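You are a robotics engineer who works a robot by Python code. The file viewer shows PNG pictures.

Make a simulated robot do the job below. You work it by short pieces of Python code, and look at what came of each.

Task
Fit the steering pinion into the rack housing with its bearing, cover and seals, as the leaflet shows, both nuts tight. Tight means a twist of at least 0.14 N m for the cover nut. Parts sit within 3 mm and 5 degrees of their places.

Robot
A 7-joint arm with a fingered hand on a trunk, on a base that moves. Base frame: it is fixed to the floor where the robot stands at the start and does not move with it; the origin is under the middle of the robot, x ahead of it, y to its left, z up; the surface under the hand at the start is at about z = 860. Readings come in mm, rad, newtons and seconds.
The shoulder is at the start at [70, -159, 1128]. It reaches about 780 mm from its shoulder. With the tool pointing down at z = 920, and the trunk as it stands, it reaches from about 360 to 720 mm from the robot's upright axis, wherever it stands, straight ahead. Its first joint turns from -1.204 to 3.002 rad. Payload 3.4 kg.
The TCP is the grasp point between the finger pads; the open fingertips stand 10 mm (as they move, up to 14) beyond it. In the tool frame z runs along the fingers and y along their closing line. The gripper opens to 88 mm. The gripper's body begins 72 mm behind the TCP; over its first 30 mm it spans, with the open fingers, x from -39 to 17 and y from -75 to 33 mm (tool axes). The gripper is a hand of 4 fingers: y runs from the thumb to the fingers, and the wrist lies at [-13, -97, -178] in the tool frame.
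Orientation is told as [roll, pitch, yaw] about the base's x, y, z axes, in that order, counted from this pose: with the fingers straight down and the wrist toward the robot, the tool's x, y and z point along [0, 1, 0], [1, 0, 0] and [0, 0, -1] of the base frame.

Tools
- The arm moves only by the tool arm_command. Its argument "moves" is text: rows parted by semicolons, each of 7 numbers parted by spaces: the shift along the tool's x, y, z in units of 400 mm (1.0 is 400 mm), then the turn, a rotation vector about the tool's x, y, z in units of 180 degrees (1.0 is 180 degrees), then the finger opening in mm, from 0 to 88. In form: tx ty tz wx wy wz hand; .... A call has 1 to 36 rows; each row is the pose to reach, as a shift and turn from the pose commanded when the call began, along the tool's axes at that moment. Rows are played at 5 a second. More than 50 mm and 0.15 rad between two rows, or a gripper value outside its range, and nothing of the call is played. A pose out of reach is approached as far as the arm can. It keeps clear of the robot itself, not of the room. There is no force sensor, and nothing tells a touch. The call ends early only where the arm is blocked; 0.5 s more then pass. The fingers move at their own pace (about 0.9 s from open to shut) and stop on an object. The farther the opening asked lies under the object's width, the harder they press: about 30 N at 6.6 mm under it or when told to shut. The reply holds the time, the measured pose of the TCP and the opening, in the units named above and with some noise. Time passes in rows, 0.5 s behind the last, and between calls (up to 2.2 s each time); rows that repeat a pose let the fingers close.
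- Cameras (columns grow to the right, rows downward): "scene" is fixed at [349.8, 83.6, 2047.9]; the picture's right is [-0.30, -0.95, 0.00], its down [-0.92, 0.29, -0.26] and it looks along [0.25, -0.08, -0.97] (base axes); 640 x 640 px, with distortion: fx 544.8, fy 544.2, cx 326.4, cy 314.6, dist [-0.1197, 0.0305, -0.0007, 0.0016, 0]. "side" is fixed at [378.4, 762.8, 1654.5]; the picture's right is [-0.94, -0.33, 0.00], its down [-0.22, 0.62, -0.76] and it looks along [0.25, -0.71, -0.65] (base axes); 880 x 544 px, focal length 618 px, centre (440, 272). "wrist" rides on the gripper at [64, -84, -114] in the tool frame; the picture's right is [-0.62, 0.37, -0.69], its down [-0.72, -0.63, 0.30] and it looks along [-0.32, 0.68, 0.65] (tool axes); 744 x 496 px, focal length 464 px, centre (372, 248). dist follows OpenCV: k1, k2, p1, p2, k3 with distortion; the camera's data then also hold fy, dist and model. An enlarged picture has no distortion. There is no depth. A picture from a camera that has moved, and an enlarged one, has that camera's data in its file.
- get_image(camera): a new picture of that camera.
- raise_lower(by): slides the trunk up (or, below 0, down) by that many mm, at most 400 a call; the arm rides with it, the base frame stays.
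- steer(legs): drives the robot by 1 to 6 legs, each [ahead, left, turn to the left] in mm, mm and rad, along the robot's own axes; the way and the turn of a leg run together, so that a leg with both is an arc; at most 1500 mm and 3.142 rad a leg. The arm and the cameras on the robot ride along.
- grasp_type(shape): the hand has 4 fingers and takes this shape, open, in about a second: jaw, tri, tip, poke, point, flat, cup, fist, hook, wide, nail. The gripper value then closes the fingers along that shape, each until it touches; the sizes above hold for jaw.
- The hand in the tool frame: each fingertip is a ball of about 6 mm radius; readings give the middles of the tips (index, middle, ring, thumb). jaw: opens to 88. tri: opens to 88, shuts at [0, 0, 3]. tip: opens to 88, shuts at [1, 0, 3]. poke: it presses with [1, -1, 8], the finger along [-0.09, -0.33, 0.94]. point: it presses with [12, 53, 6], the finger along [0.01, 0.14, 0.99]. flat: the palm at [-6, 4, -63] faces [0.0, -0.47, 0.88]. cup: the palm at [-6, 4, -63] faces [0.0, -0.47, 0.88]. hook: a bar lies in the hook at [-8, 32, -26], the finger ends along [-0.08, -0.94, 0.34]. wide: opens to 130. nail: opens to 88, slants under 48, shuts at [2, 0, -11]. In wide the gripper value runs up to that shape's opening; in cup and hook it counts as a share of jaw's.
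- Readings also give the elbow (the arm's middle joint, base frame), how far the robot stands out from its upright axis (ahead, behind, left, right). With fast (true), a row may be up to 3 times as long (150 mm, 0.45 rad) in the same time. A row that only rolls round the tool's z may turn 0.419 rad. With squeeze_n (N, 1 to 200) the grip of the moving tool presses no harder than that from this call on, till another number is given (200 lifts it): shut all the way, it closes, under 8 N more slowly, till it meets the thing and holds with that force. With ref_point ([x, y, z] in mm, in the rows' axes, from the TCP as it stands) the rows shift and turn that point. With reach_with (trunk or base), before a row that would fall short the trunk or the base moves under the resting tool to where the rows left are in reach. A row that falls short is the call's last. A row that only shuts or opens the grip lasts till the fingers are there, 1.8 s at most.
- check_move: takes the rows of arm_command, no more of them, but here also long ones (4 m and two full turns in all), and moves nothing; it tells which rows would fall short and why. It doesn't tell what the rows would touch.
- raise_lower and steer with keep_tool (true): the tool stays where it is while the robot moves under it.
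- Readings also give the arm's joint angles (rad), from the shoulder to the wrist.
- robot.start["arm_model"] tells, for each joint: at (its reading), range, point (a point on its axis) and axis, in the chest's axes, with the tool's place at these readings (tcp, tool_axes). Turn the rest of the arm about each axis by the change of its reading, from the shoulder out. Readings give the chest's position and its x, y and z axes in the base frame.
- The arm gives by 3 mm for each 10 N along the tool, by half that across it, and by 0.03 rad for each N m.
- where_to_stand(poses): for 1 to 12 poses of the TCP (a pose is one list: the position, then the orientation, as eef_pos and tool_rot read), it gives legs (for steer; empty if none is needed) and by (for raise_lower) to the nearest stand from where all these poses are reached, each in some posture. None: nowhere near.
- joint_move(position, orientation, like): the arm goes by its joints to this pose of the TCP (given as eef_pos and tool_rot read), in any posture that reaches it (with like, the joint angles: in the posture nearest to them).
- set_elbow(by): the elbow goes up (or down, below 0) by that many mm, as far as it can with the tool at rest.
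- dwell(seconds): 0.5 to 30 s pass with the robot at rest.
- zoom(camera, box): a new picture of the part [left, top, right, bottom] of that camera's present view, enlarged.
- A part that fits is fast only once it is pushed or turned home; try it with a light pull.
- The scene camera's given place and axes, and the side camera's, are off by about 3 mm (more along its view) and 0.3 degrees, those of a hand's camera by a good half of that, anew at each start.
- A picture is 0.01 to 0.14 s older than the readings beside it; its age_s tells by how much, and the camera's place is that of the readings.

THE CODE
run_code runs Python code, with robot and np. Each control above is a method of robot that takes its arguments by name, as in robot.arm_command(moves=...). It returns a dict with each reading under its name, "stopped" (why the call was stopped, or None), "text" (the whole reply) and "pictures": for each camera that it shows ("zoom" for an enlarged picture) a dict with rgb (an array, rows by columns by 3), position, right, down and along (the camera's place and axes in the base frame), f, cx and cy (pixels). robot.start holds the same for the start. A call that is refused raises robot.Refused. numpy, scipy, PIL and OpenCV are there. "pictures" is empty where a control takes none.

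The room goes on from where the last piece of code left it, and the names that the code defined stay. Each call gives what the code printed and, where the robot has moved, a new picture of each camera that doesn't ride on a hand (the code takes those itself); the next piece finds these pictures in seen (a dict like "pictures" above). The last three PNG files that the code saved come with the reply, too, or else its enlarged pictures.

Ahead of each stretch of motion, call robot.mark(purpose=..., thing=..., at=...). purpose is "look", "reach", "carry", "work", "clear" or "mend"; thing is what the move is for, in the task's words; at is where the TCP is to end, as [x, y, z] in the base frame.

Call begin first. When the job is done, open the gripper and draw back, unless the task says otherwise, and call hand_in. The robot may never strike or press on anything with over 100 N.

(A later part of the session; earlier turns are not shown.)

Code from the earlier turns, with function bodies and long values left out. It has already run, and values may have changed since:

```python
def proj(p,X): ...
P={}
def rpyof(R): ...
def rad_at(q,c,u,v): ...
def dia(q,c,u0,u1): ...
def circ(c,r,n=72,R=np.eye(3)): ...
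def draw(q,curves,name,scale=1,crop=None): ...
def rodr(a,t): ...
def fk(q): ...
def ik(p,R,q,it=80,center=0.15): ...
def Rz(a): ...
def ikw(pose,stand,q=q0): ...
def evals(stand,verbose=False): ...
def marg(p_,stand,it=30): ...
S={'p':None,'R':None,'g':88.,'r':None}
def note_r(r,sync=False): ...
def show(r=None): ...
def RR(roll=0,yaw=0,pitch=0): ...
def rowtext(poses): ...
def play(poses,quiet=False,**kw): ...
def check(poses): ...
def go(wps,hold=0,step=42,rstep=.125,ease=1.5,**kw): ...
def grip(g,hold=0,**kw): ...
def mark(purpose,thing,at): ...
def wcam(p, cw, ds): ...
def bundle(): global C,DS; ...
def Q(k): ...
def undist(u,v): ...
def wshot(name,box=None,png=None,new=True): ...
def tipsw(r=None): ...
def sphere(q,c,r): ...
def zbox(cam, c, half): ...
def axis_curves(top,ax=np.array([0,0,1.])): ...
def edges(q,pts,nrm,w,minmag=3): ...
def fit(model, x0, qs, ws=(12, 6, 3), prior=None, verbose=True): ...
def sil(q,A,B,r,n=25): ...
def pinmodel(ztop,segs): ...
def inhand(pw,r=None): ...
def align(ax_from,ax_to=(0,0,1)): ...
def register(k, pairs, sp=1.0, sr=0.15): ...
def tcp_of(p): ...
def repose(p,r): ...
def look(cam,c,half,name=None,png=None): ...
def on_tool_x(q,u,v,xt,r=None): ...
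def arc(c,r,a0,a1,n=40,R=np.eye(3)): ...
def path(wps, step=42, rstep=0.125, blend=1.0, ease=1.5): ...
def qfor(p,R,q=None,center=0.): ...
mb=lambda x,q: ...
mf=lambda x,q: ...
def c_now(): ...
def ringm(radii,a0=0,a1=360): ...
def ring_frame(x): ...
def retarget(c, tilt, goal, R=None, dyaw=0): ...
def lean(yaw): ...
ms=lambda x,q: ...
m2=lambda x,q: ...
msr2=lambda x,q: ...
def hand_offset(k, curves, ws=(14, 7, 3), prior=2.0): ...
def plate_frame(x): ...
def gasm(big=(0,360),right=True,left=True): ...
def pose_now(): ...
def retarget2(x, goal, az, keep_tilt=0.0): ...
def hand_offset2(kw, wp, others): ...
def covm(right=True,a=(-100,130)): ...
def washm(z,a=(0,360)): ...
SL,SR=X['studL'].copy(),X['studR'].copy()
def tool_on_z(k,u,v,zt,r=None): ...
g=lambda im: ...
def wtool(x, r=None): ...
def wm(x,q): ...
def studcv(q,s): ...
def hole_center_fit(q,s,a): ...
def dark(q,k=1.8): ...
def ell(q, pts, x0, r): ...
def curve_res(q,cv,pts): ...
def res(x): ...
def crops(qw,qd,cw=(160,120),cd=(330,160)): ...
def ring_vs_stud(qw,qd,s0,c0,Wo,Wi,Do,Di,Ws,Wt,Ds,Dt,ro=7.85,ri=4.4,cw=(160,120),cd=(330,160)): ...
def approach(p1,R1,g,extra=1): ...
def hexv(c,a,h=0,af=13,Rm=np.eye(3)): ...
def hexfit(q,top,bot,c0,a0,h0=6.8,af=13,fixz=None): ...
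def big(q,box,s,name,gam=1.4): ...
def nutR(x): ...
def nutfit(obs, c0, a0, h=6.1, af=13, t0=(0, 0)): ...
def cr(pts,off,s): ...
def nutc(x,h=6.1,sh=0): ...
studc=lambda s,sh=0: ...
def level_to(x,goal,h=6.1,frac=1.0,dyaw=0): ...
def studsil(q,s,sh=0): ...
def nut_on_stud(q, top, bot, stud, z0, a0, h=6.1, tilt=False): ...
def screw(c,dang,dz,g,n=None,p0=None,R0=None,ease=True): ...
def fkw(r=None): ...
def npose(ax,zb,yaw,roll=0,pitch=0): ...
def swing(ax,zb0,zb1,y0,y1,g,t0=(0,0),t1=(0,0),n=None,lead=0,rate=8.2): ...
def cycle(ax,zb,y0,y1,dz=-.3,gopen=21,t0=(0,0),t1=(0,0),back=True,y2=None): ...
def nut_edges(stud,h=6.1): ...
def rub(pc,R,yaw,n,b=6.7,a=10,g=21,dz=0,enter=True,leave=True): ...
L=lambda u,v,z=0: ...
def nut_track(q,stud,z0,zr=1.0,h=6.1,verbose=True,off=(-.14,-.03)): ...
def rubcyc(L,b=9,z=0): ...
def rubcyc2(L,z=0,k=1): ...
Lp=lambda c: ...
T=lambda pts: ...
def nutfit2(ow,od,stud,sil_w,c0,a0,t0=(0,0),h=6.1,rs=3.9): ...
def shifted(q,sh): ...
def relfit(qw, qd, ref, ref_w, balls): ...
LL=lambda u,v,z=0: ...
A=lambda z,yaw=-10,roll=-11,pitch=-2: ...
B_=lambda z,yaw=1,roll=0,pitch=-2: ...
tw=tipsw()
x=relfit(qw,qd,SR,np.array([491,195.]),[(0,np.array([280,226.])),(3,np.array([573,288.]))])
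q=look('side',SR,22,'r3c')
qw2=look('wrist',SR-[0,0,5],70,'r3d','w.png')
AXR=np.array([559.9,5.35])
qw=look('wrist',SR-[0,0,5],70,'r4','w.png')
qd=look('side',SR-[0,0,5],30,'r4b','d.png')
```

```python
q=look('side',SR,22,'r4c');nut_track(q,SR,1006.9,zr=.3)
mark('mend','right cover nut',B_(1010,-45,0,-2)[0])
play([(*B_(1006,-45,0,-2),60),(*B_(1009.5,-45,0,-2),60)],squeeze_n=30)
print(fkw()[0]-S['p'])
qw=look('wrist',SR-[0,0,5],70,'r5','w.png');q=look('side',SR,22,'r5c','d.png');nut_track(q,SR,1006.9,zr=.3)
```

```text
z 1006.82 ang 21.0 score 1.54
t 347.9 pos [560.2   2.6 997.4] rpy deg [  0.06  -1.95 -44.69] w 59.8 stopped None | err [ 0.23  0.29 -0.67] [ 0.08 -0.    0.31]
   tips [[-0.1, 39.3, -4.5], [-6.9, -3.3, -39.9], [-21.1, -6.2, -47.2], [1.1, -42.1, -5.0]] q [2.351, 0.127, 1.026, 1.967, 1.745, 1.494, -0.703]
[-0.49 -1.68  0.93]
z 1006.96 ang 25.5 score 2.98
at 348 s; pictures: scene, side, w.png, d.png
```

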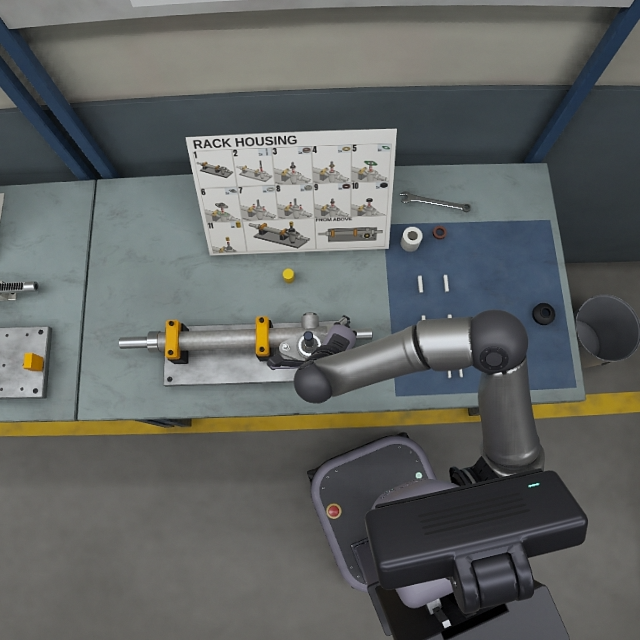

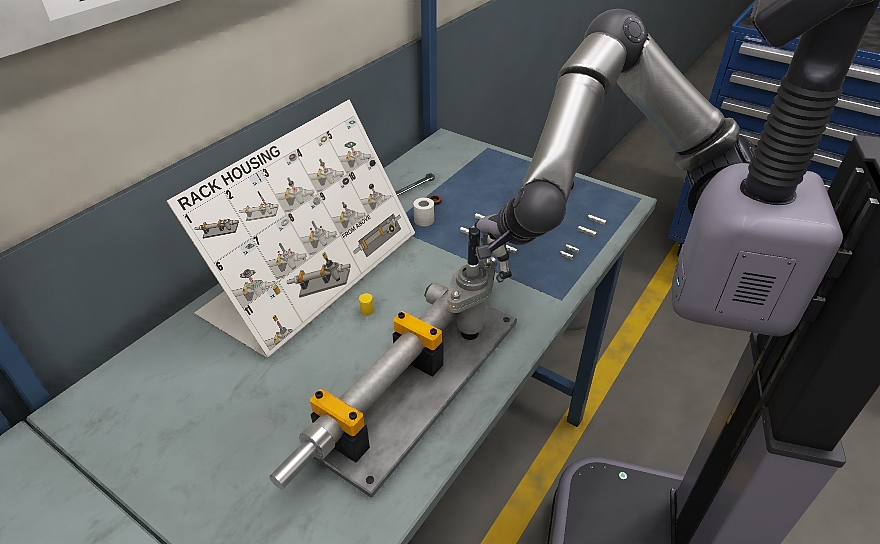

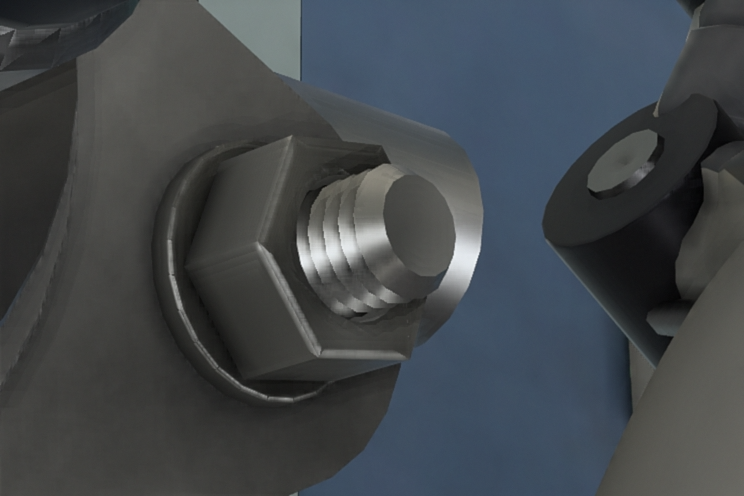

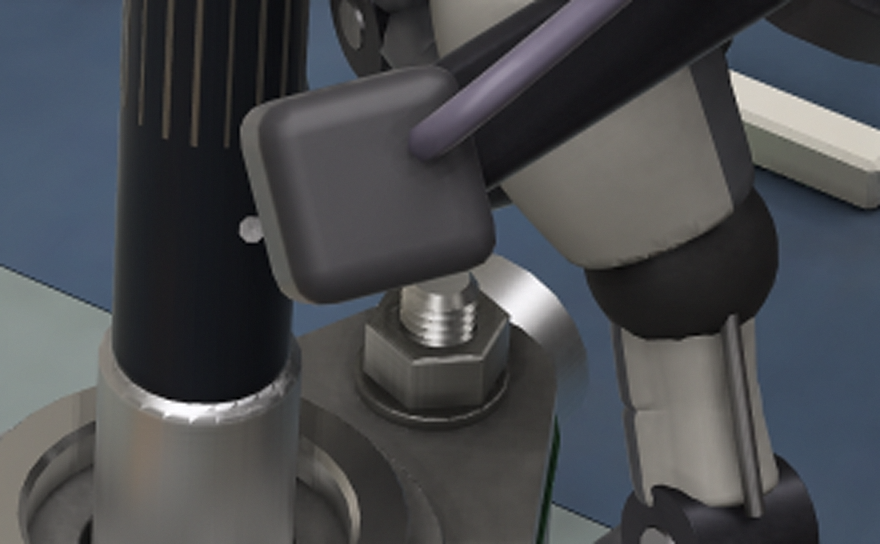

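```python
ks=[k for k in P if k.endswith('_side')]
import io,contextlib
for k in ks:
    if k[0] not in 'mrn': continue
    q=Q(k)
    for nm,st,off in (('L',SL,(-.15,0)),('R',SR,(-.14,-.03))):
        u=proj(q,st-[0,0,8]);h,w=q['rgb'].shape[:2]
        if abs(u[0]-w/2)<120 and abs(u[1]-h/2)<120 and q['f']>5000:
            b=io.StringIO()
            with contextlib.redirect_stdout(b): nut_track(q,st,1007.4,zr=1.0,off=off)
            print(k,nm,b.getvalue().strip())
```

```text
m1_side L z 1006.24 ang 32.5 score 1.79
n1_side R z 1006.24 ang 13.5 score 2.17
n2_side R z 1008.51 ang 12.5 score 2.05
n4_side R z 1008.51 ang 37.5 score 2.45
n5_side R z 1008.51 ang 52.0 score 2.51
n3_side R z 1008.51 ang 12.5 score 2.21
n5b_side R z 1008.51 ang 52.0 score 2.50
n6_side R z 1008.47 ang 46.5 score 2.37
n7_side R z 1008.49 ang 46.0 score 2.34
n8_side R z 1008.51 ang 46.5 score 2.97
n9_side R z 1008.45 ang 46.5 score 2.28
n10_side R z 1008.51 ang 46.0 score 3.13
n11_side R z 1008.51 ang 35.5 score 2.84
n12_side R z 1008.51 ang 55.5 score 2.30
n13_side R z 1008.05 ang 29.5 score 2.55
n14_side R z 1008.51 ang 16.5 score 2.11
n15_side R z 1008.11 ang 26.5 score 3.45
n16_side R z 1007.34 ang 28.5 score 3.43
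n17_side R z 1006.98 ang 42.0 score 3.13
n18_side R z 1006.98 ang 43.5 score 2.24
n19_side R z 1006.85 ang 25.5 score 2.01
m2_side L z 1008.51 ang 33.0 score 1.95
m3_side L z 1006.24 ang 1.5 score 2.02
m4_side L z 1008.51 ang 7.0 score 2.17
m5_side L z 1008.51 ang 50.5 score 2.29
m6_side L z 1008.51 ang 33.0 score 2.36
m7_side L z 1008.51 ang 48.5 score 2.18
m8_side L z 1008.51 ang 24.0 score 2.07
m9_side L z 1008.51 ang 24.5 score 2.99
m10_side L z 1007.37 ang 24.0 score 3.11
m11_side L z 1007.04 ang 21.0 score 2.68
m12_side L z 1006.91 ang 48.5 score 2.53
m12b_side L z 1006.28 ang 49.5 score 2.66
m13_side L z 1006.94 ang 46.0 score 1.63
m14_side L z 1006.24 ang 49.5 score 1.77
m15_side L z 1006.72 ang 24.0 score 1.84
m16_side L z 1006.85 ang 2.0 score 1.64
m17_side L z 1006.84 ang 59.0 score 2.40
m17b_side L z 1006.24 ang 59.5 score 2.52
m18_side L z 1006.72 ang 0.5 score 1.55
m19_side L z 1006.24 ang 24.0 score 1.63
r0_side R z 1008.05 ang 26.0 score 0.76
m20_side L z 1006.24 ang 18.5 score 1.65
m21_side L z 1006.24 ang 56.0 score 2.54
m21b_side L z 1006.24 ang 55.0 score 2.56
m22_side L z 1006.24 ang 41.0 score 1.89
m23_side L z 1006.77 ang 53.0 score 2.44
m23b_side L z 1006.24 ang 52.5 score 2.37
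m24b_side L z 1006.24 ang 52.5 score 2.86
m25_side L z 1006.66 ang 53.5 score 1.68
m26_side L z 1006.64 ang 44.5 score 1.49
m27_side L z 1006.83 ang 51.0 score 2.79
m27b_side L z 1006.24 ang 51.0 score 2.99
m28_side L z 1006.78 ang 46.0 score 1.50
m29_side L z 1006.32 ang 15.0 score 1.47
m30_side L z 1006.32 ang 6.5 score 1.51
m31_side L z 1007.97 ang 43.0 score 1.66
m32_side L z 1006.81 ang 25.5 score 2.17
r1_side R z 1006.98 ang 29.0 score 2.51
m33b_side L z 1006.89 ang 26.5 score 3.27
m34_side L z 1006.47 ang 56.0 score 1.30
m35_side L z 1006.83 ang 21.0 score 2.73
r2b_side R z 1007.04 ang 30.0 score 3.20
r3b_side R z 1007.08 ang 29.5 score 3.22
r3c_side R z 1006.98 ang 30.0 score 3.17
r4b_side R z 1006.96 ang 21.0 score 1.56
r4c_side R z 1006.81 ang 21.0 score 1.54
r5c_side R z 1006.96 ang 25.5 score 2.98
at 348 s; pictures: none, as the robot has not moved
```

```python
def gst(tag=''):
    r=S['r'];t=np.array(r['fingertips']);e=S['R'].T@(fkw()[0]-S['p']-[-.55,-1.7,.6])
    print(tag,'yaw %.1f w %.1f'%(np.degrees(rpyof(S['R']))[2],r['gripper_width']),'idx',t[0],'thb',t[3],'fk excess(tool)',np.round(e,1),'eef err(tool)',np.round(S['R'].T@(np.array(r['eef_pos'])-S['p']),1))
mark('reach','right cover nut',B_(1009.4,-4,0,-2)[0])
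ps=swing(AXR,1012,1012,-45,-4,23,(0,-2),(0,-2),rate=8.2);ps[-1]=(*B_(1009.4,-4,0,-2),23)
play(ps,quiet=True);gst()
qw=look('wrist',SR-[0,0,5],70,'r6','w.png');qd=look('side',SR-[0,0,5],30,'r6b','d.png')
tw=tipsw();print(np.round(tw,1))
print(proj(qw,tw[0]),proj(qw,tw[3]),proj(qw,SR))
print(proj(qd,tw[0]),proj(qd,tw[3]),proj(qd,SR))
```

```text
yaw -4.0 w 22.4 idx [  2.4  17.  -11.1] thb [  1.  -17.9 -10.4] fk excess(tool) [-0.1 -0.  -0.6] eef err(tool) [ 0.8 -0.2  1.1]
[[ 578.5    5.2 1008.6]
 [ 557.4   -2.4 1035.8]
 [ 552.3  -16.2 1041.8]
 [ 543.6    6.1 1006.7]]
[469.71  13.28] [253.6  472.71] [444.6  231.55]
[277.16 231.38] [575.36 315.7 ] [439.35 232.  ]
at 350 s; pictures: scene, side, w.png, d.png
```

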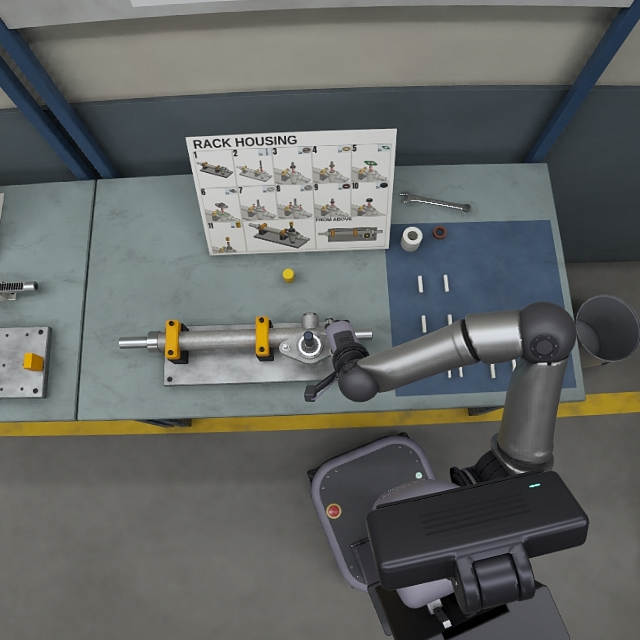

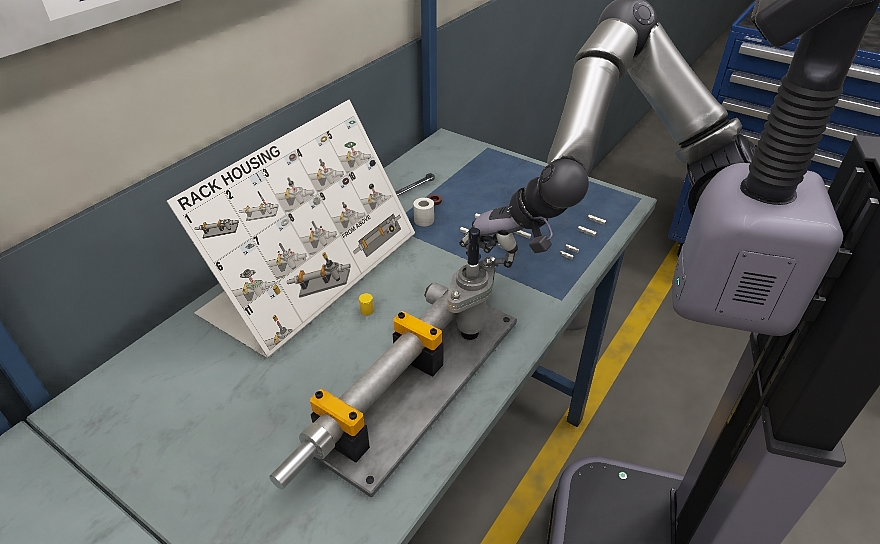

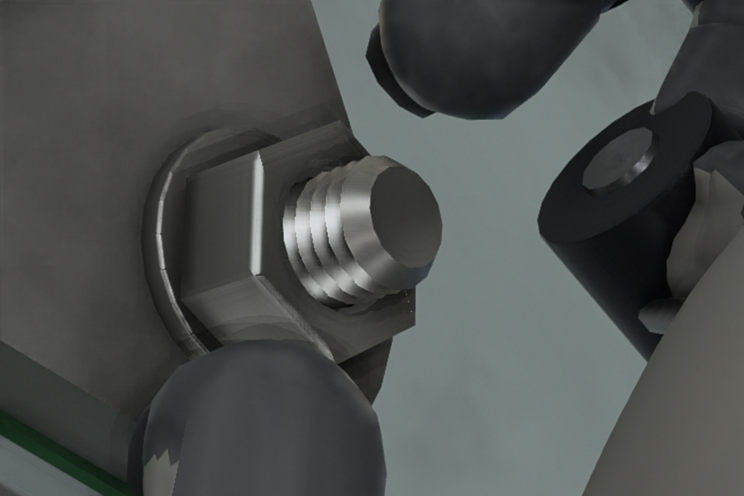

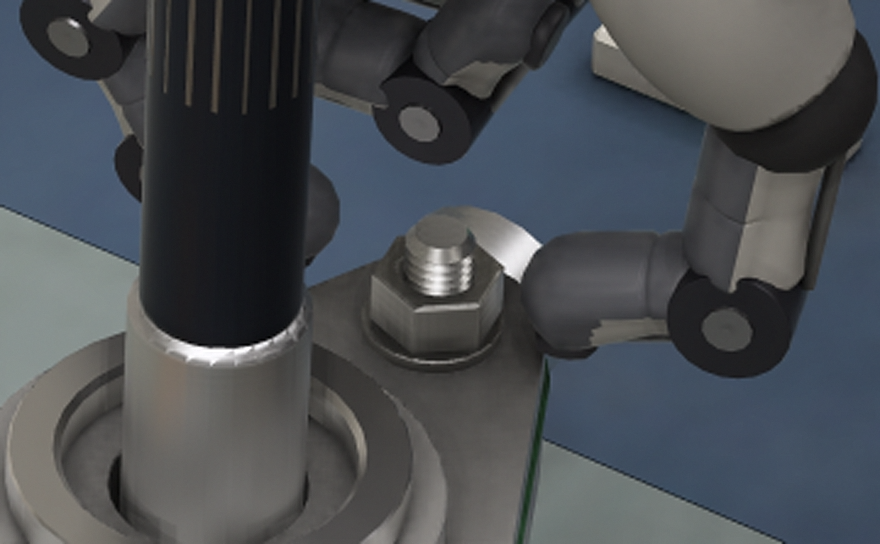

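```python
x=relfit(qw,qd,SR,np.array([406,216.]),[(0,np.array([287,214.])),(3,np.array([578,290.]))]);print(x,(tw[0]+tw[3])/2+x-SR)
mark('work','right cover nut',B_(1002,-40,0,-2)[0])
play([(*B_(1009.4,-4,0,-2),0),(*B_(1006,-4,0,-2),0),(*B_(1002.8,-4,0,-2),0)],quiet=True,squeeze_n=12);gst('closed')
qw=look('wrist',SR-[0,0,5],70,'r7','w.png');qd=look('side',SR-[0,0,5],25,'r7b','d.png')
```

```text
[-0.13 -1.85  1.5 ] [ 0.77 -0.39 -3.59]
closed yaw -4.0 w 9.0 idx [  2.9   9.5 -11.6] thb [  2.  -13.5 -11.8] fk excess(tool) [ 0.9  0.9 -5.1] eef err(tool) [ 1.   0.7 -4.1]
at 352 s; pictures: scene, side, w.png, d.png
```

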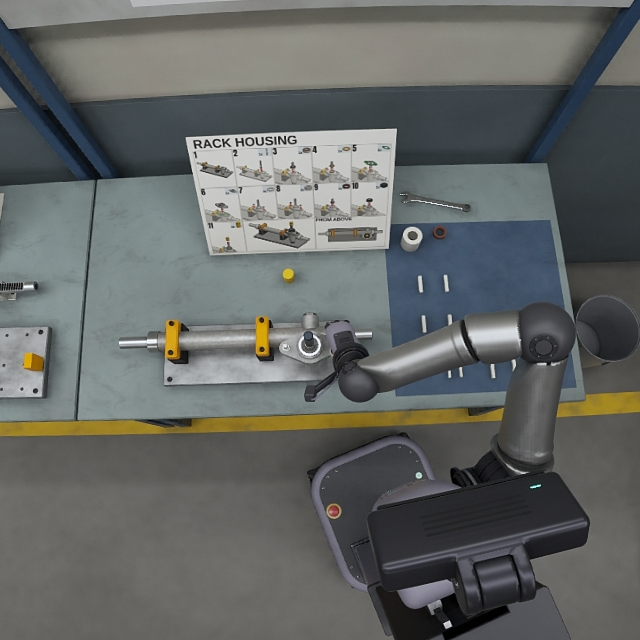

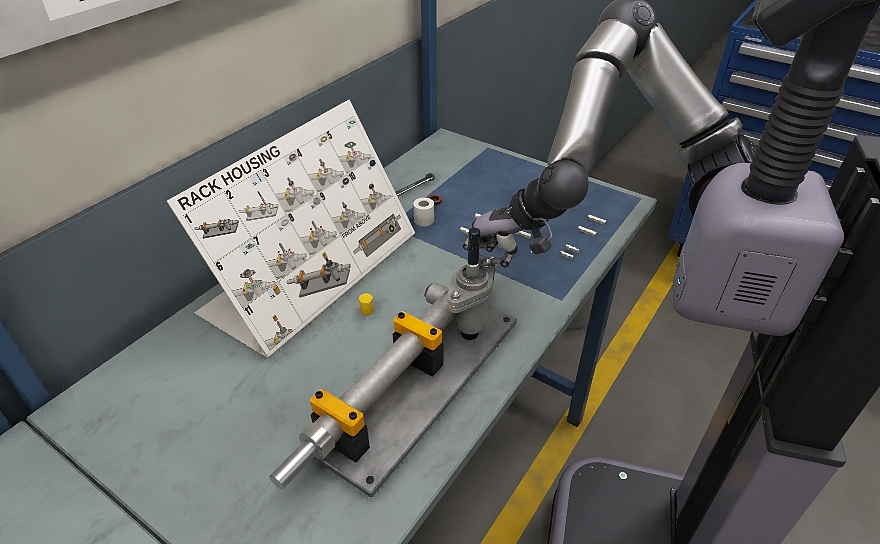

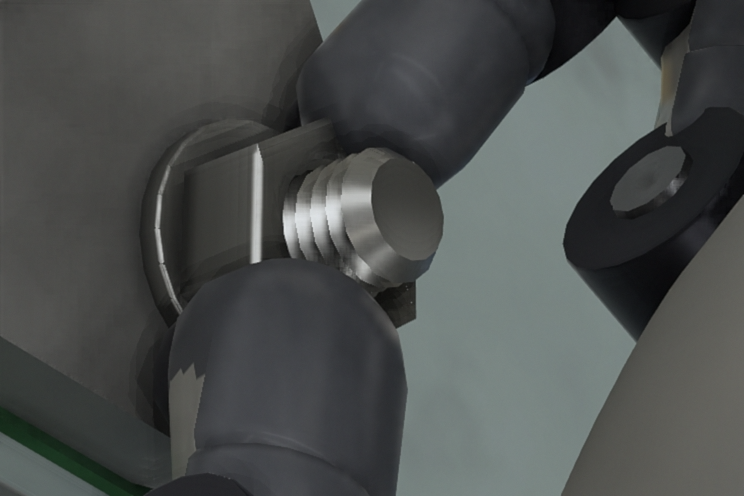

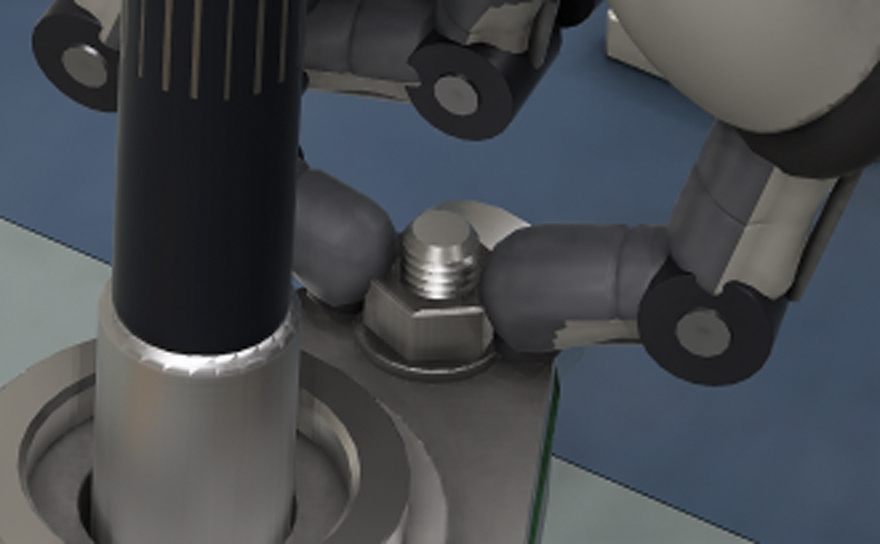

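```python
from PIL import Image,ImageDraw
print([k for k in P if k.startswith(('m2','m3'))])
def sheet(keys,png,cols=3,w=520):
    ims=[]
    for k in keys:
        im=Image.fromarray(P[k]['rgb']);im=im.resize((w,int(w*.64)));ImageDraw.Draw(im).text((5,5),k,fill=(255,255,0));ims.append(im)
    rows=-(-len(ims)//cols);o=Image.new('RGB',(cols*w,rows*ims[0].size[1]))
    for i,im in enumerate(ims): o.paste(im,((i%cols)*w,(i//cols)*im.size[1]))
    o.save(png)
sheet([k for k in P if k.startswith(('m27','m28','m29','m30','m31','m32')) and k.endswith('side')],'a.png')
sheet([k for k in P if k.startswith(('m27','m28','m29','m30','m31','m32')) and k.endswith('wrist')],'b.png')
tw=tipsw();x=relfit(qw,qd,SR,np.array([407,207.]),[(0,np.array([340,240.])),(3,np.array([545,288.]))]);print(x,tw[[0,3]]+x-SR)
```

```text
['m2_wrist', 'm2_side', 'm2_scene', 'm3_wrist', 'm3_side', 'm20_side', 'm20_wrist', 'm21_side', 'm21_wrist', 'm21b_side', 'm22_side', 'm22_wrist', 'm23_side', 'm23_wrist', 'm23b_side', 'm24_wrist', 'm24b_side', 'm25_side', 'm25_wrist', 'm26_side', 'm26_wrist', 'm27_side', 'm27_wrist', 'm27b_side', 'm28_side', 'm28_wrist', 'm29_side', 'm29_wrist', 'm30_side', 'm30_wrist', 'm31_side', 'm31_wrist', 'm32_side', 'm33_wrist', 'm33b_side', 'm34_side', 'm34_wrist', 'm34_scene', 'm35_side', 'm36_wrist']
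[-0.91 -1.73  1.39] [[ 10.73   0.37  -3.86]
 [-12.26   1.13  -4.54]]
at 352 s; pictures: a.png, b.png
```

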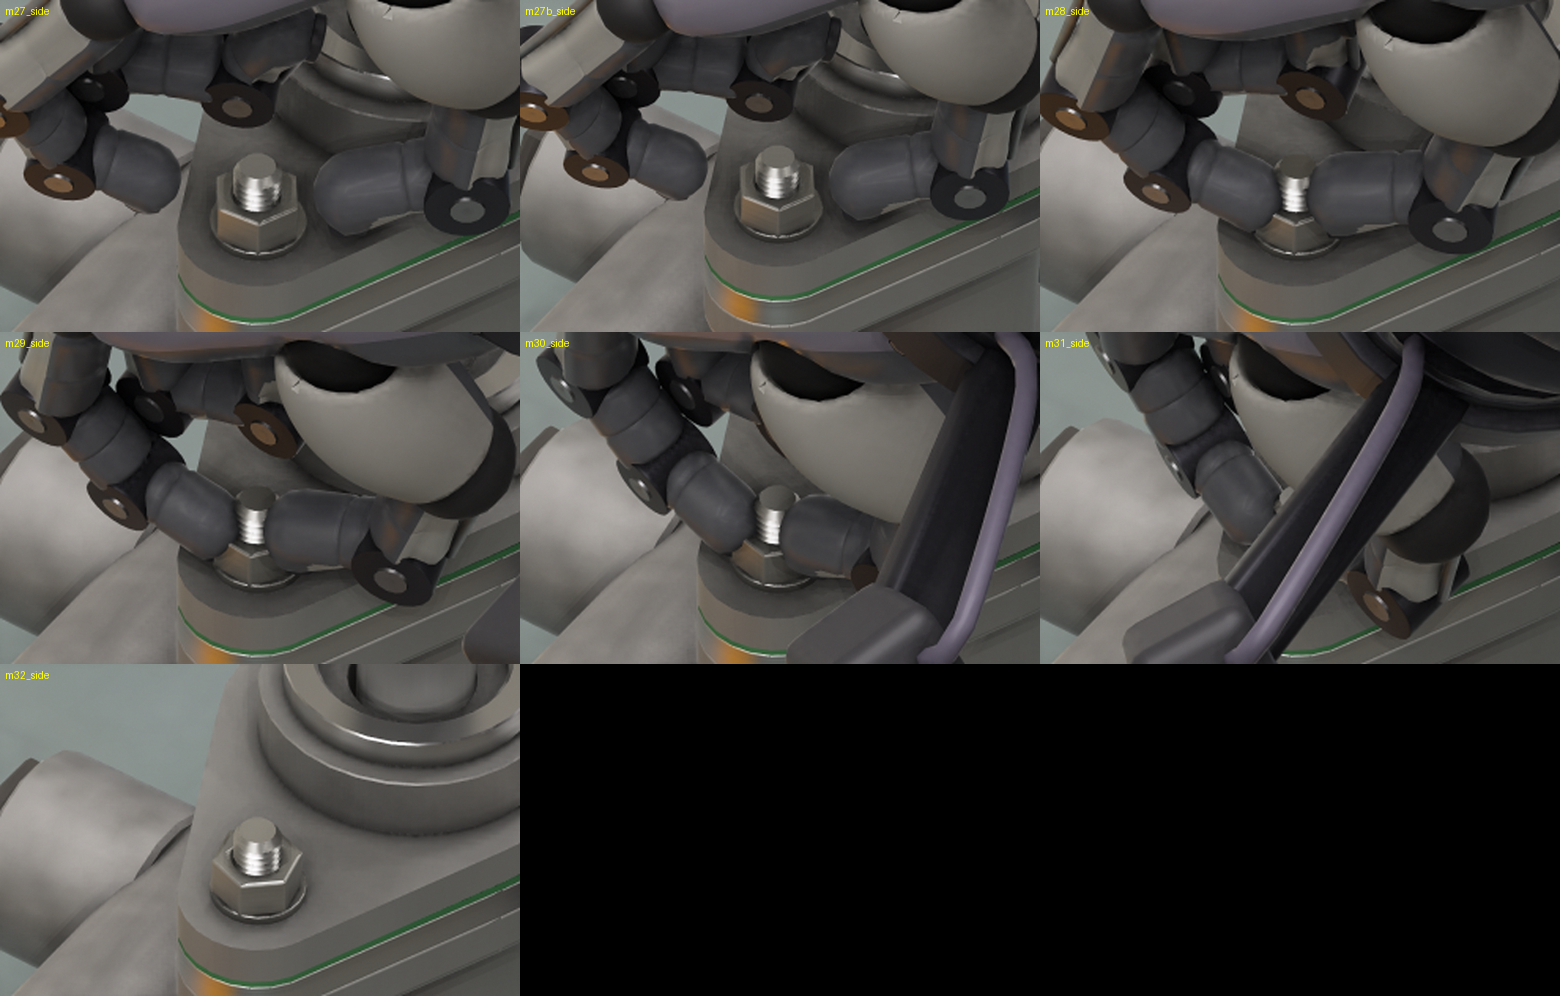

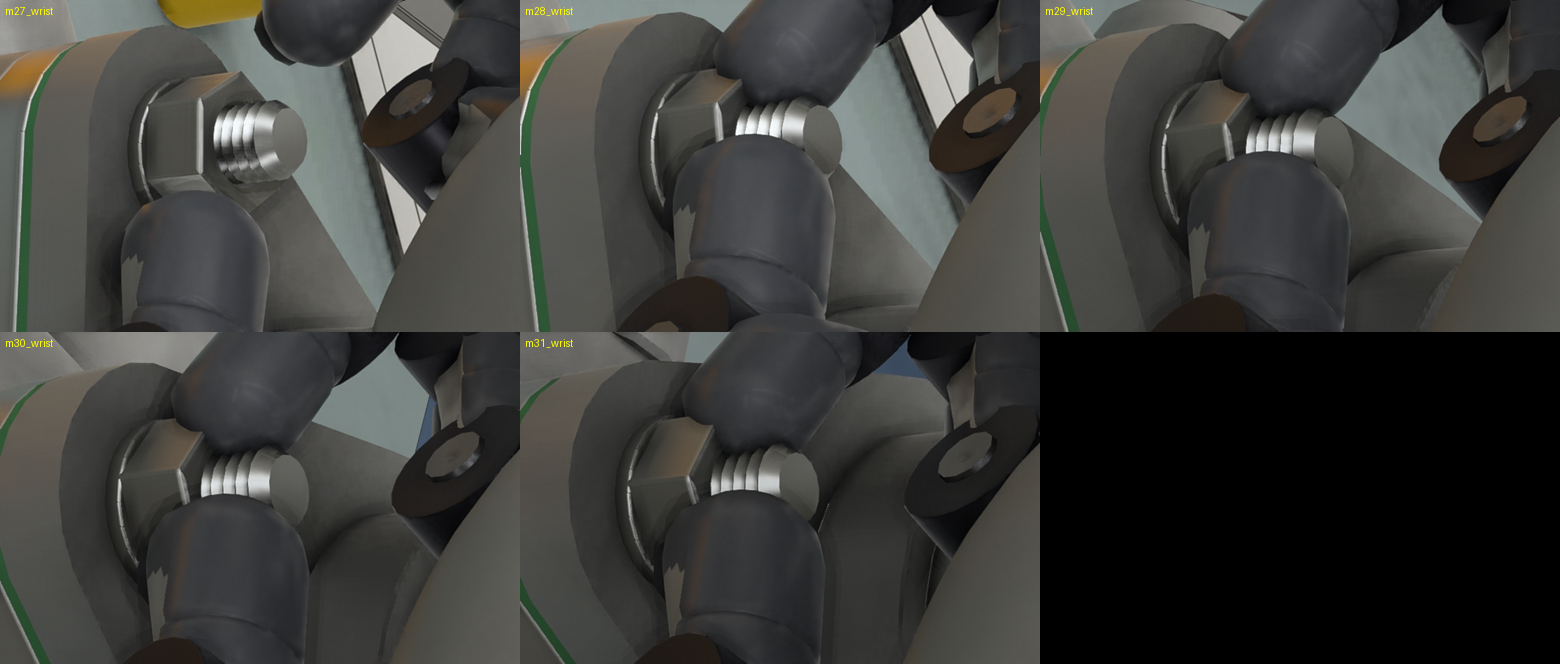

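```python
play(swing(AXR,1002,1002,-4,-18,0,(0,-2),(0,-2),rate=5.5),quiet=True,squeeze_n=26);gst('-18')
qw=look('wrist',SR-[0,0,5],70,'r8','w.png');qd=look('side',SR-[0,0,5],25,'r8b','d.png');nut_track(qd,SR,1006.95,zr=.15)
```

```text
-18 yaw -18.0 w 8.3 idx [  2.9   9.5 -11.6] thb [  1.2 -13.6 -12.4] fk excess(tool) [ 1.4  1.5 -6. ] eef err(tool) [ 1.4  0.6 -4.7]
z 1006.86 ang 18.0 score 2.37
at 353 s; pictures: scene, side, w.png, d.png
```

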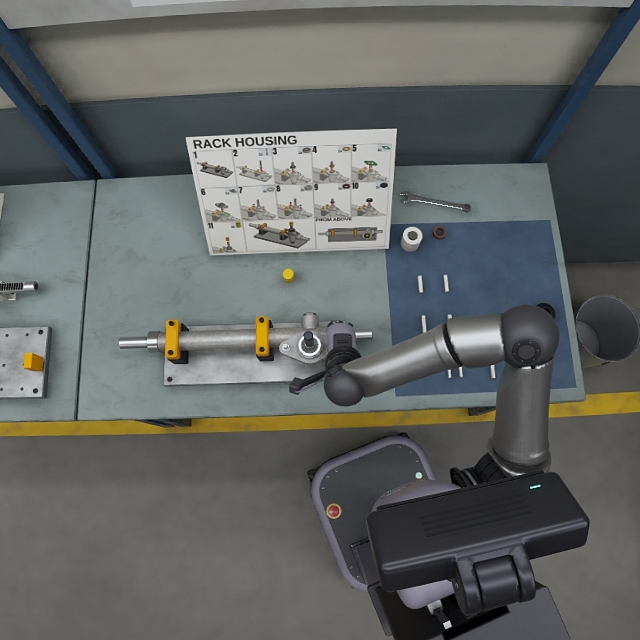

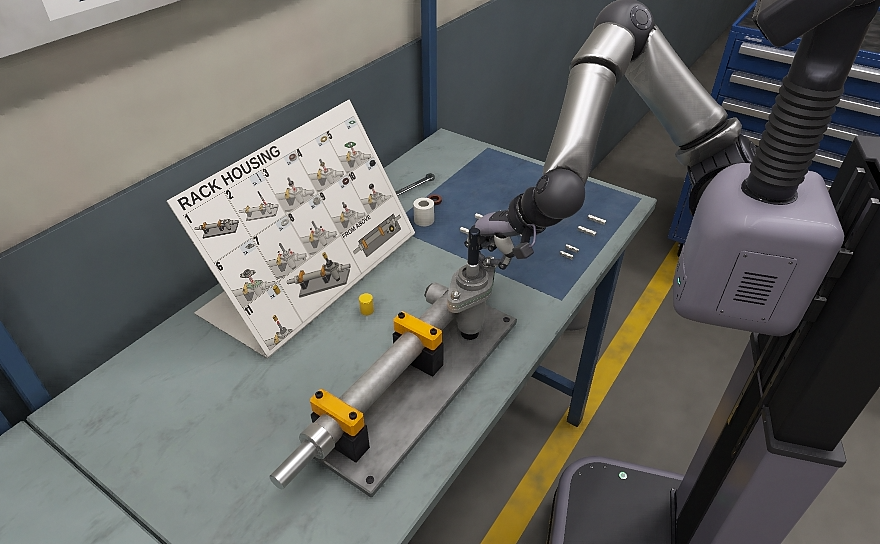

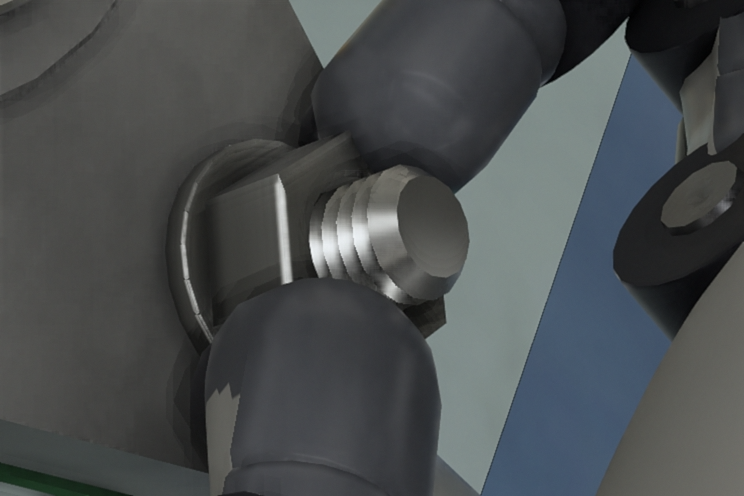

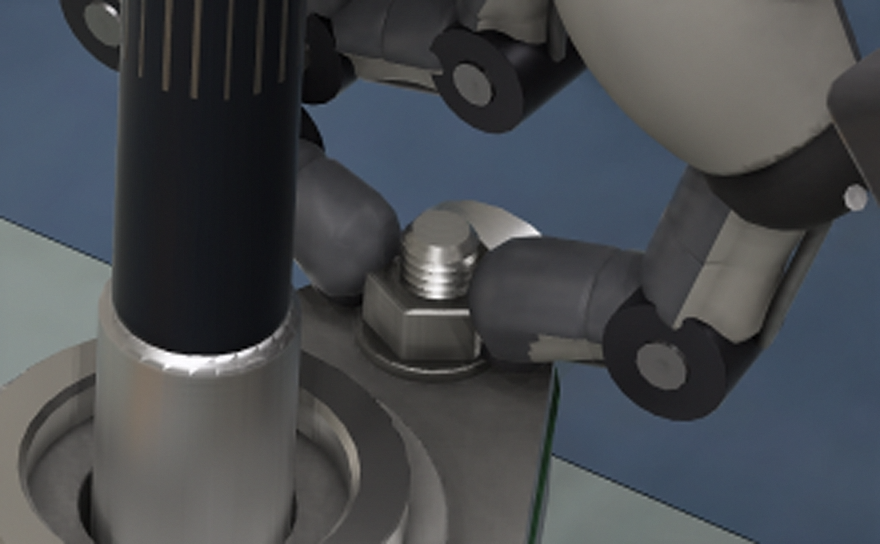

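```python
play(swing(AXR,1002,1002,-18,-33,0,(0,-2),(0,-2),rate=5.5),quiet=True);gst('-33')
qw=look('wrist',SR-[0,0,5],70,'r9','w.png');qd=look('side',SR-[0,0,5],25,'r9b','d.png');nut_track(qd,SR,1006.95,zr=.15)
```

```text
-33 yaw -33.0 w 8.3 idx [  2.9   9.5 -11.6] thb [  1.2 -13.6 -12.4] fk excess(tool) [ 1.2  0.8 -5.7] eef err(tool) [ 0.1  0.1 -5.2]
z 1006.97 ang 3.5 score 2.25
at 354 s; pictures: scene, side, w.png, d.png
```

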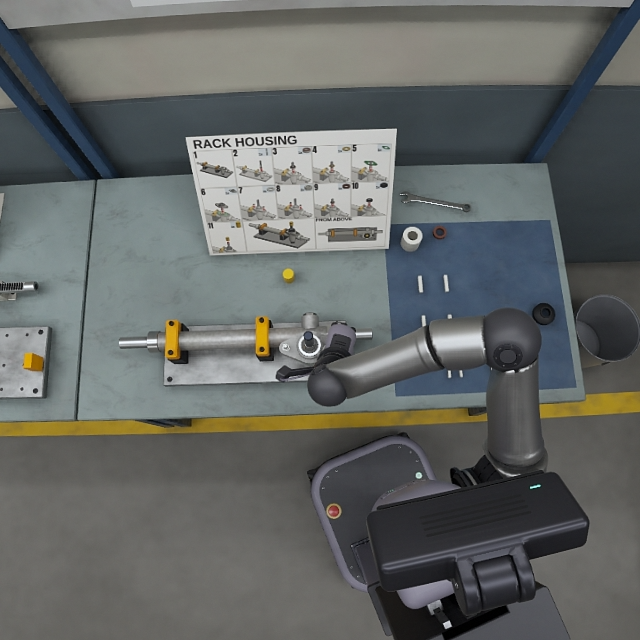

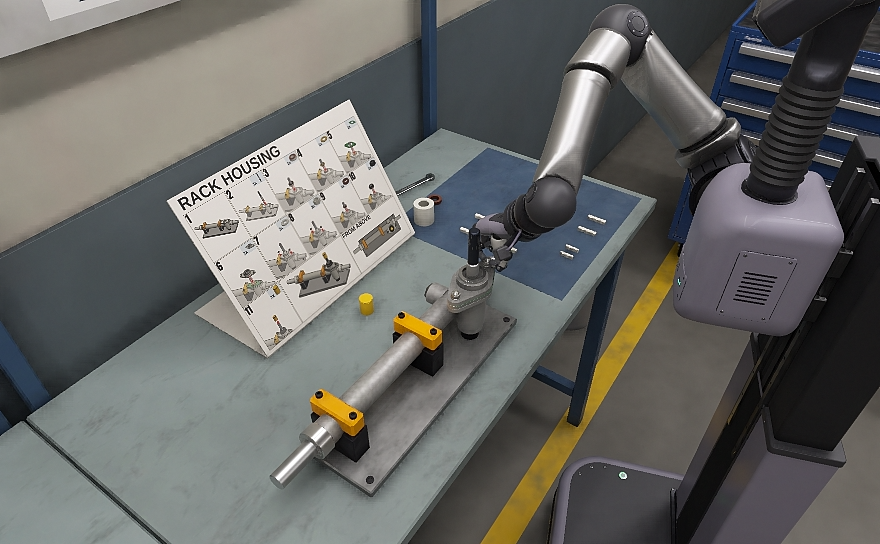

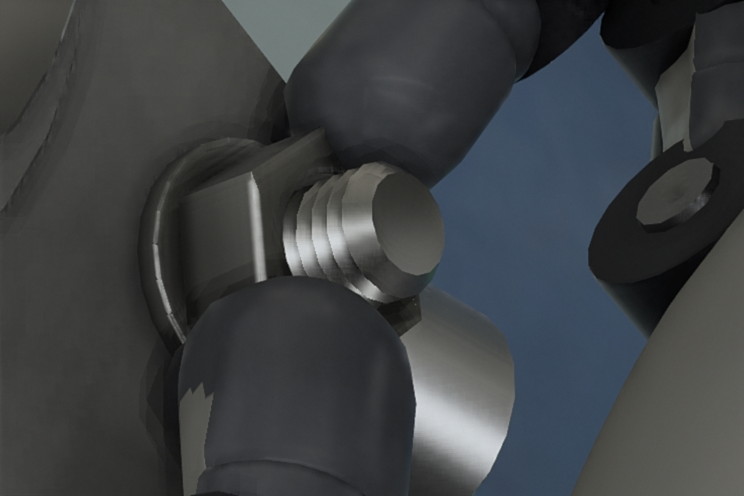

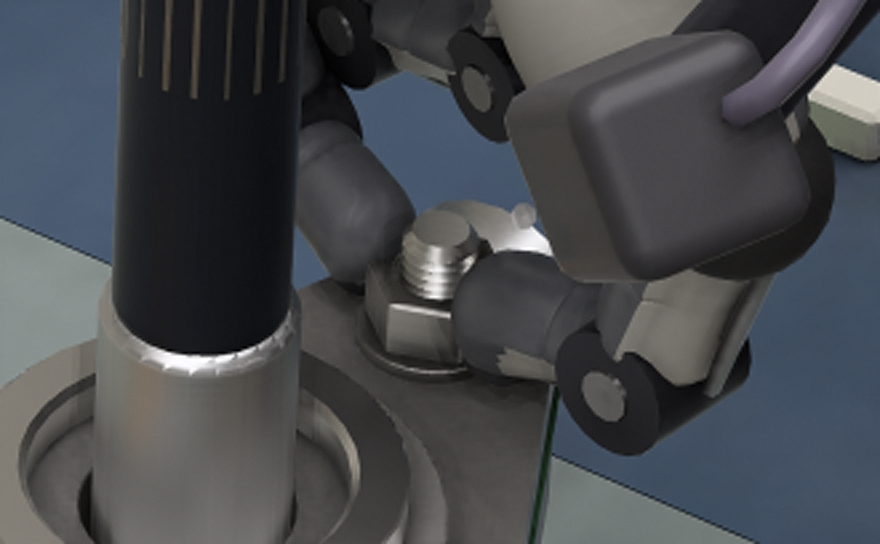

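```python
play(swing(AXR,1002,1002,-33,-49,0,(0,-2),(0,-2),rate=5.5),quiet=True);gst('-49')
qw=look('wrist',SR-[0,0,5],70,'r10','w.png');qd=look('side',SR-[0,0,5],25,'r10b','d.png');nut_track(qd,SR,1006.95,zr=.15)
show()
```

```text
-49 yaw -49.0 w 2.4 idx [  4.2   3.9 -11.9] thb [  0.6  -9.7 -13.8] fk excess(tool) [ 0.6  0.3 -3.2] eef err(tool) [-0.1  0.6 -1.1]
z 1006.95 ang 58.0 score 1.83
t 355.7 pos [560.1   1.8 991.7] rpy deg [  0.23  -2.12 -48.87] w 2.4 stopped None | err [ 0.34 -0.51  1.13] [ 0.06 -0.25  0.13]
   tips [[4.2, 3.9, -11.9], [-6.6, -2.0, -49.9], [-20.8, -3.0, -54.4], [0.6, -9.7, -13.8]] q [2.332, 0.105, 1.021, 1.936, 1.772, 1.517, -0.651]
at 357 s; pictures: scene, side, w.png, d.png
```

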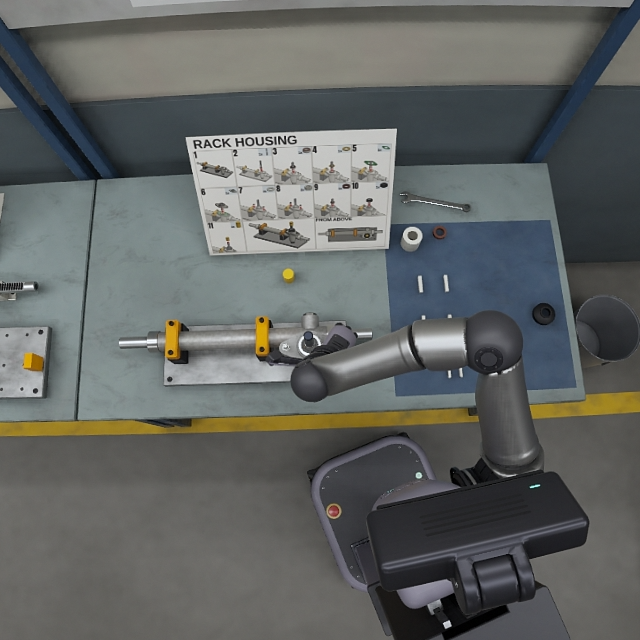

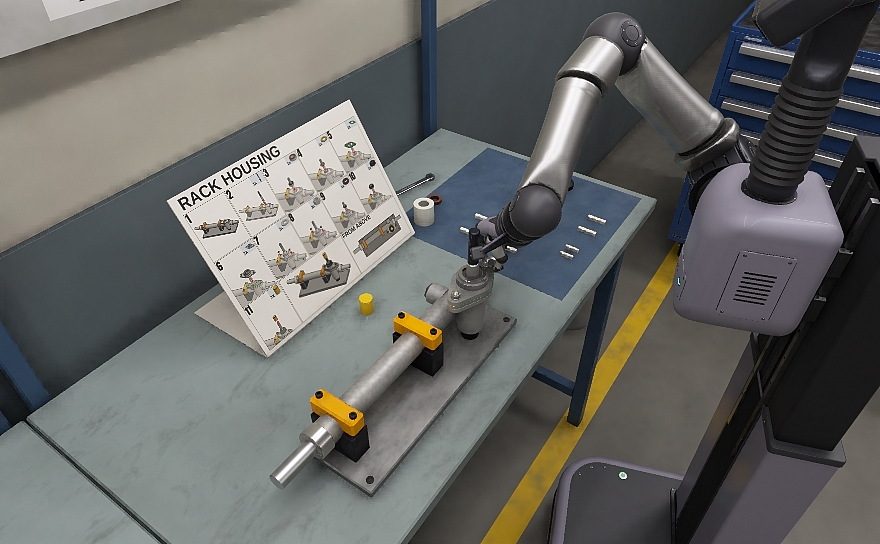

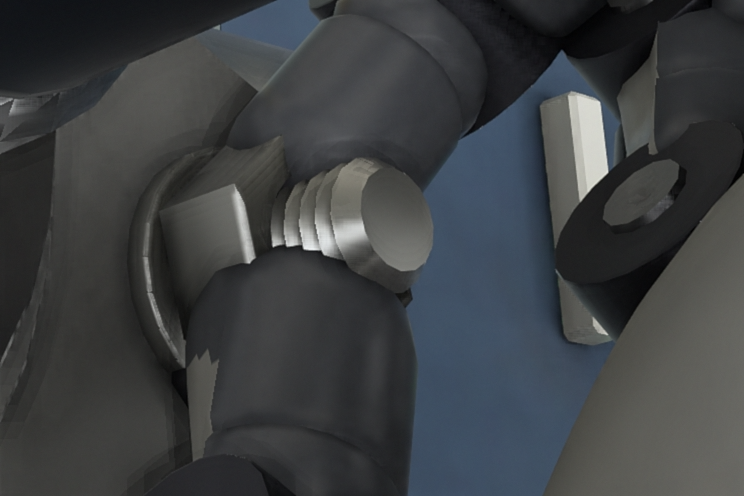

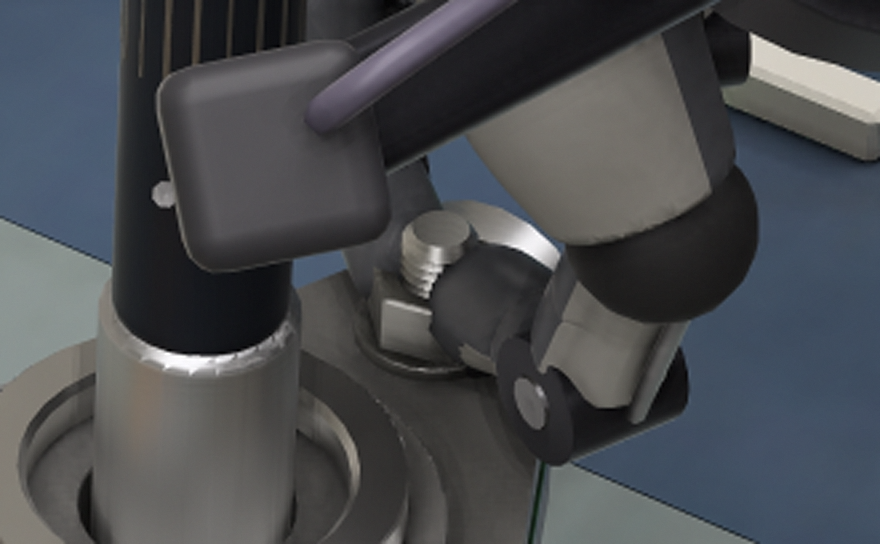

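```python
mark('reach','right cover nut',B_(1009.4,27,0,-2)[0])
play([(*B_(1004,-49,0,-2),24),(*B_(1007,-49,0,-2),24),(*B_(1009.8,-49,0,-2),24)],quiet=True);gst('open')
assert S['r']['gripper_width']>17
ps=swing(AXR,1010.5,1010.5,-49,27,24,(0,-2),(0,-2),rate=8.2);ps[-1]=(*B_(1009.2,27,0,-2),24)
play(ps,quiet=True);gst()
qw=look('wrist',SR-[0,0,5],70,'r11','w.png');qd=look('side',SR-[0,0,5],25,'r11b','d.png');nut_track(qd,SR,1006.95,zr=.15)
tw=tipsw();print(np.round(tw,1))
print(proj(qw,tw[0]),proj(qw,tw[3]),proj(qw,SR))
print(proj(qd,tw[0]),proj(qd,tw[3]),proj(qd,SR))
```

```text
open yaw -49.0 w 23.6 idx [ 1.3 17.9 -9.2] thb [  0.8 -18.2 -11.2] fk excess(tool) [ 0.1  0.  -0.2] eef err(tool) [0.6 0.4 0.6]
 yaw 27.0 w 23.6 idx [ 1.3 17.9 -9.2] thb [  0.8 -18.2 -11.2] fk excess(tool) [ 0.4  0.7 -1.4] eef err(tool) [0.3 0.1 0.9]
z 1006.93 ang 58.0 score 2.72
[[ 577.9   13.9 1006.8]
 [ 562.2   -3.1 1036.9]
 [ 565.   -17.7 1043.2]
 [ 545.8   -2.9 1007.4]]
[484.97   2.27] [284.91 456.16] [456.12 217.68]
[243.2  294.17] [590.63 256.39] [439.29 228.33]
at 360 s; pictures: scene, side, w.png, d.png
```

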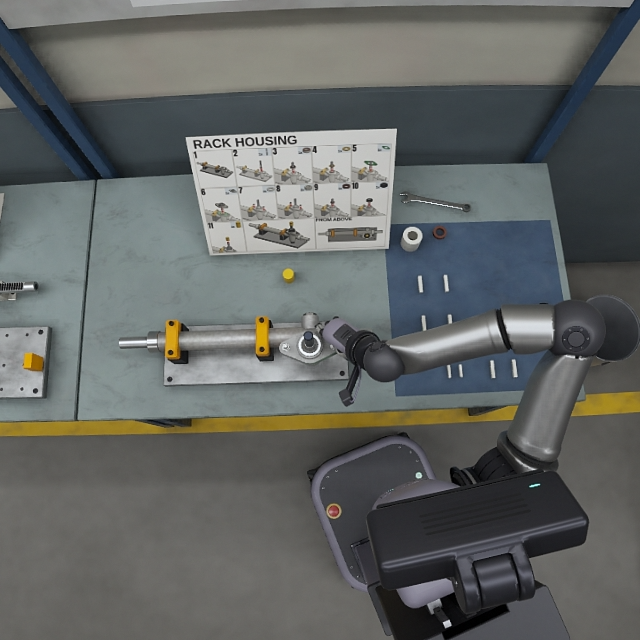

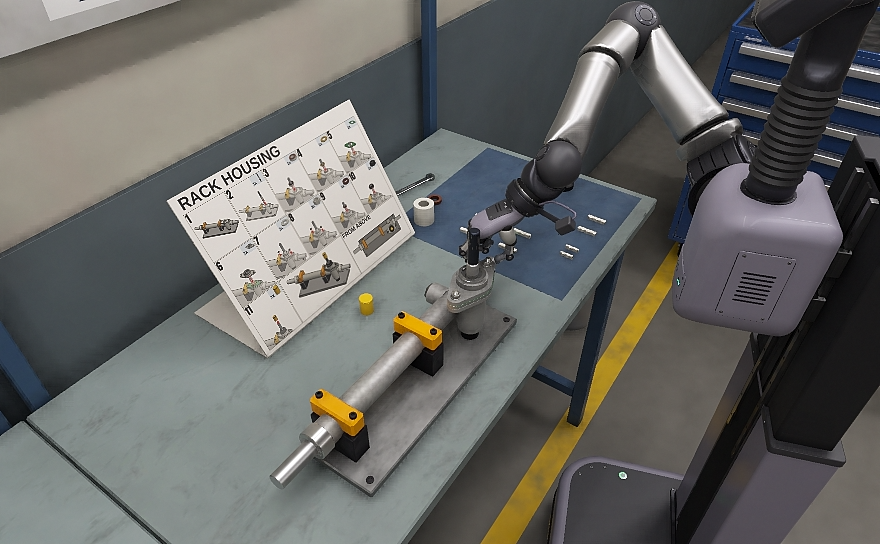

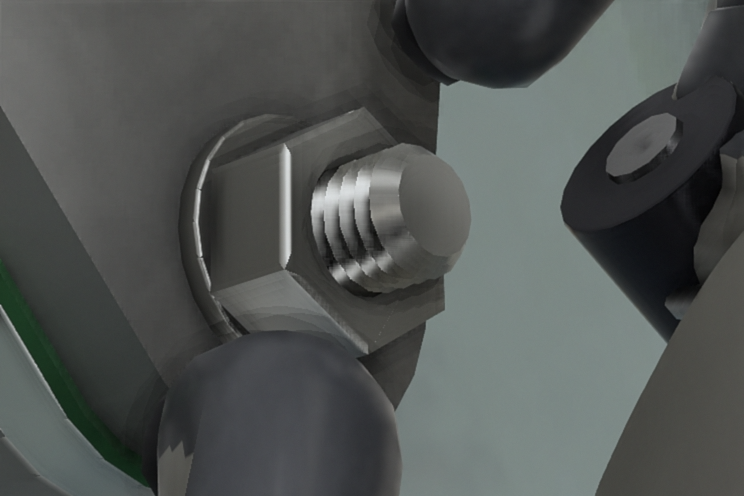

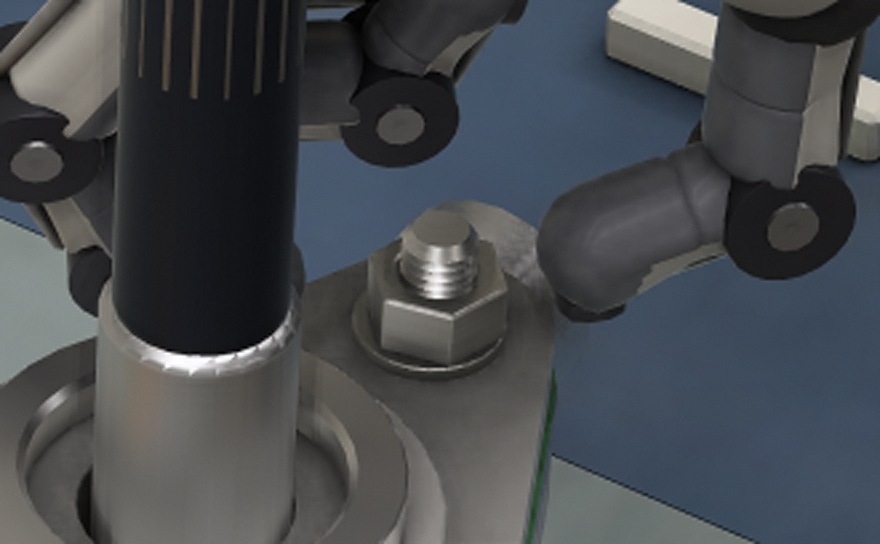

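```python
x=relfit(qw,qd,SR,np.array([435,201.]),[(0,np.array([243,278.])),(3,np.array([601,252.]))]);m=(tw[0]+tw[3])/2+x-SR;print(x,m,S['R'].T@m)
```

```text
[ 0.03 -1.26  0.9 ] [ 1.7   0.07 -4.73] [-0.71  1.38  4.78]
at 360 s; pictures: none, as the robot has not moved
```

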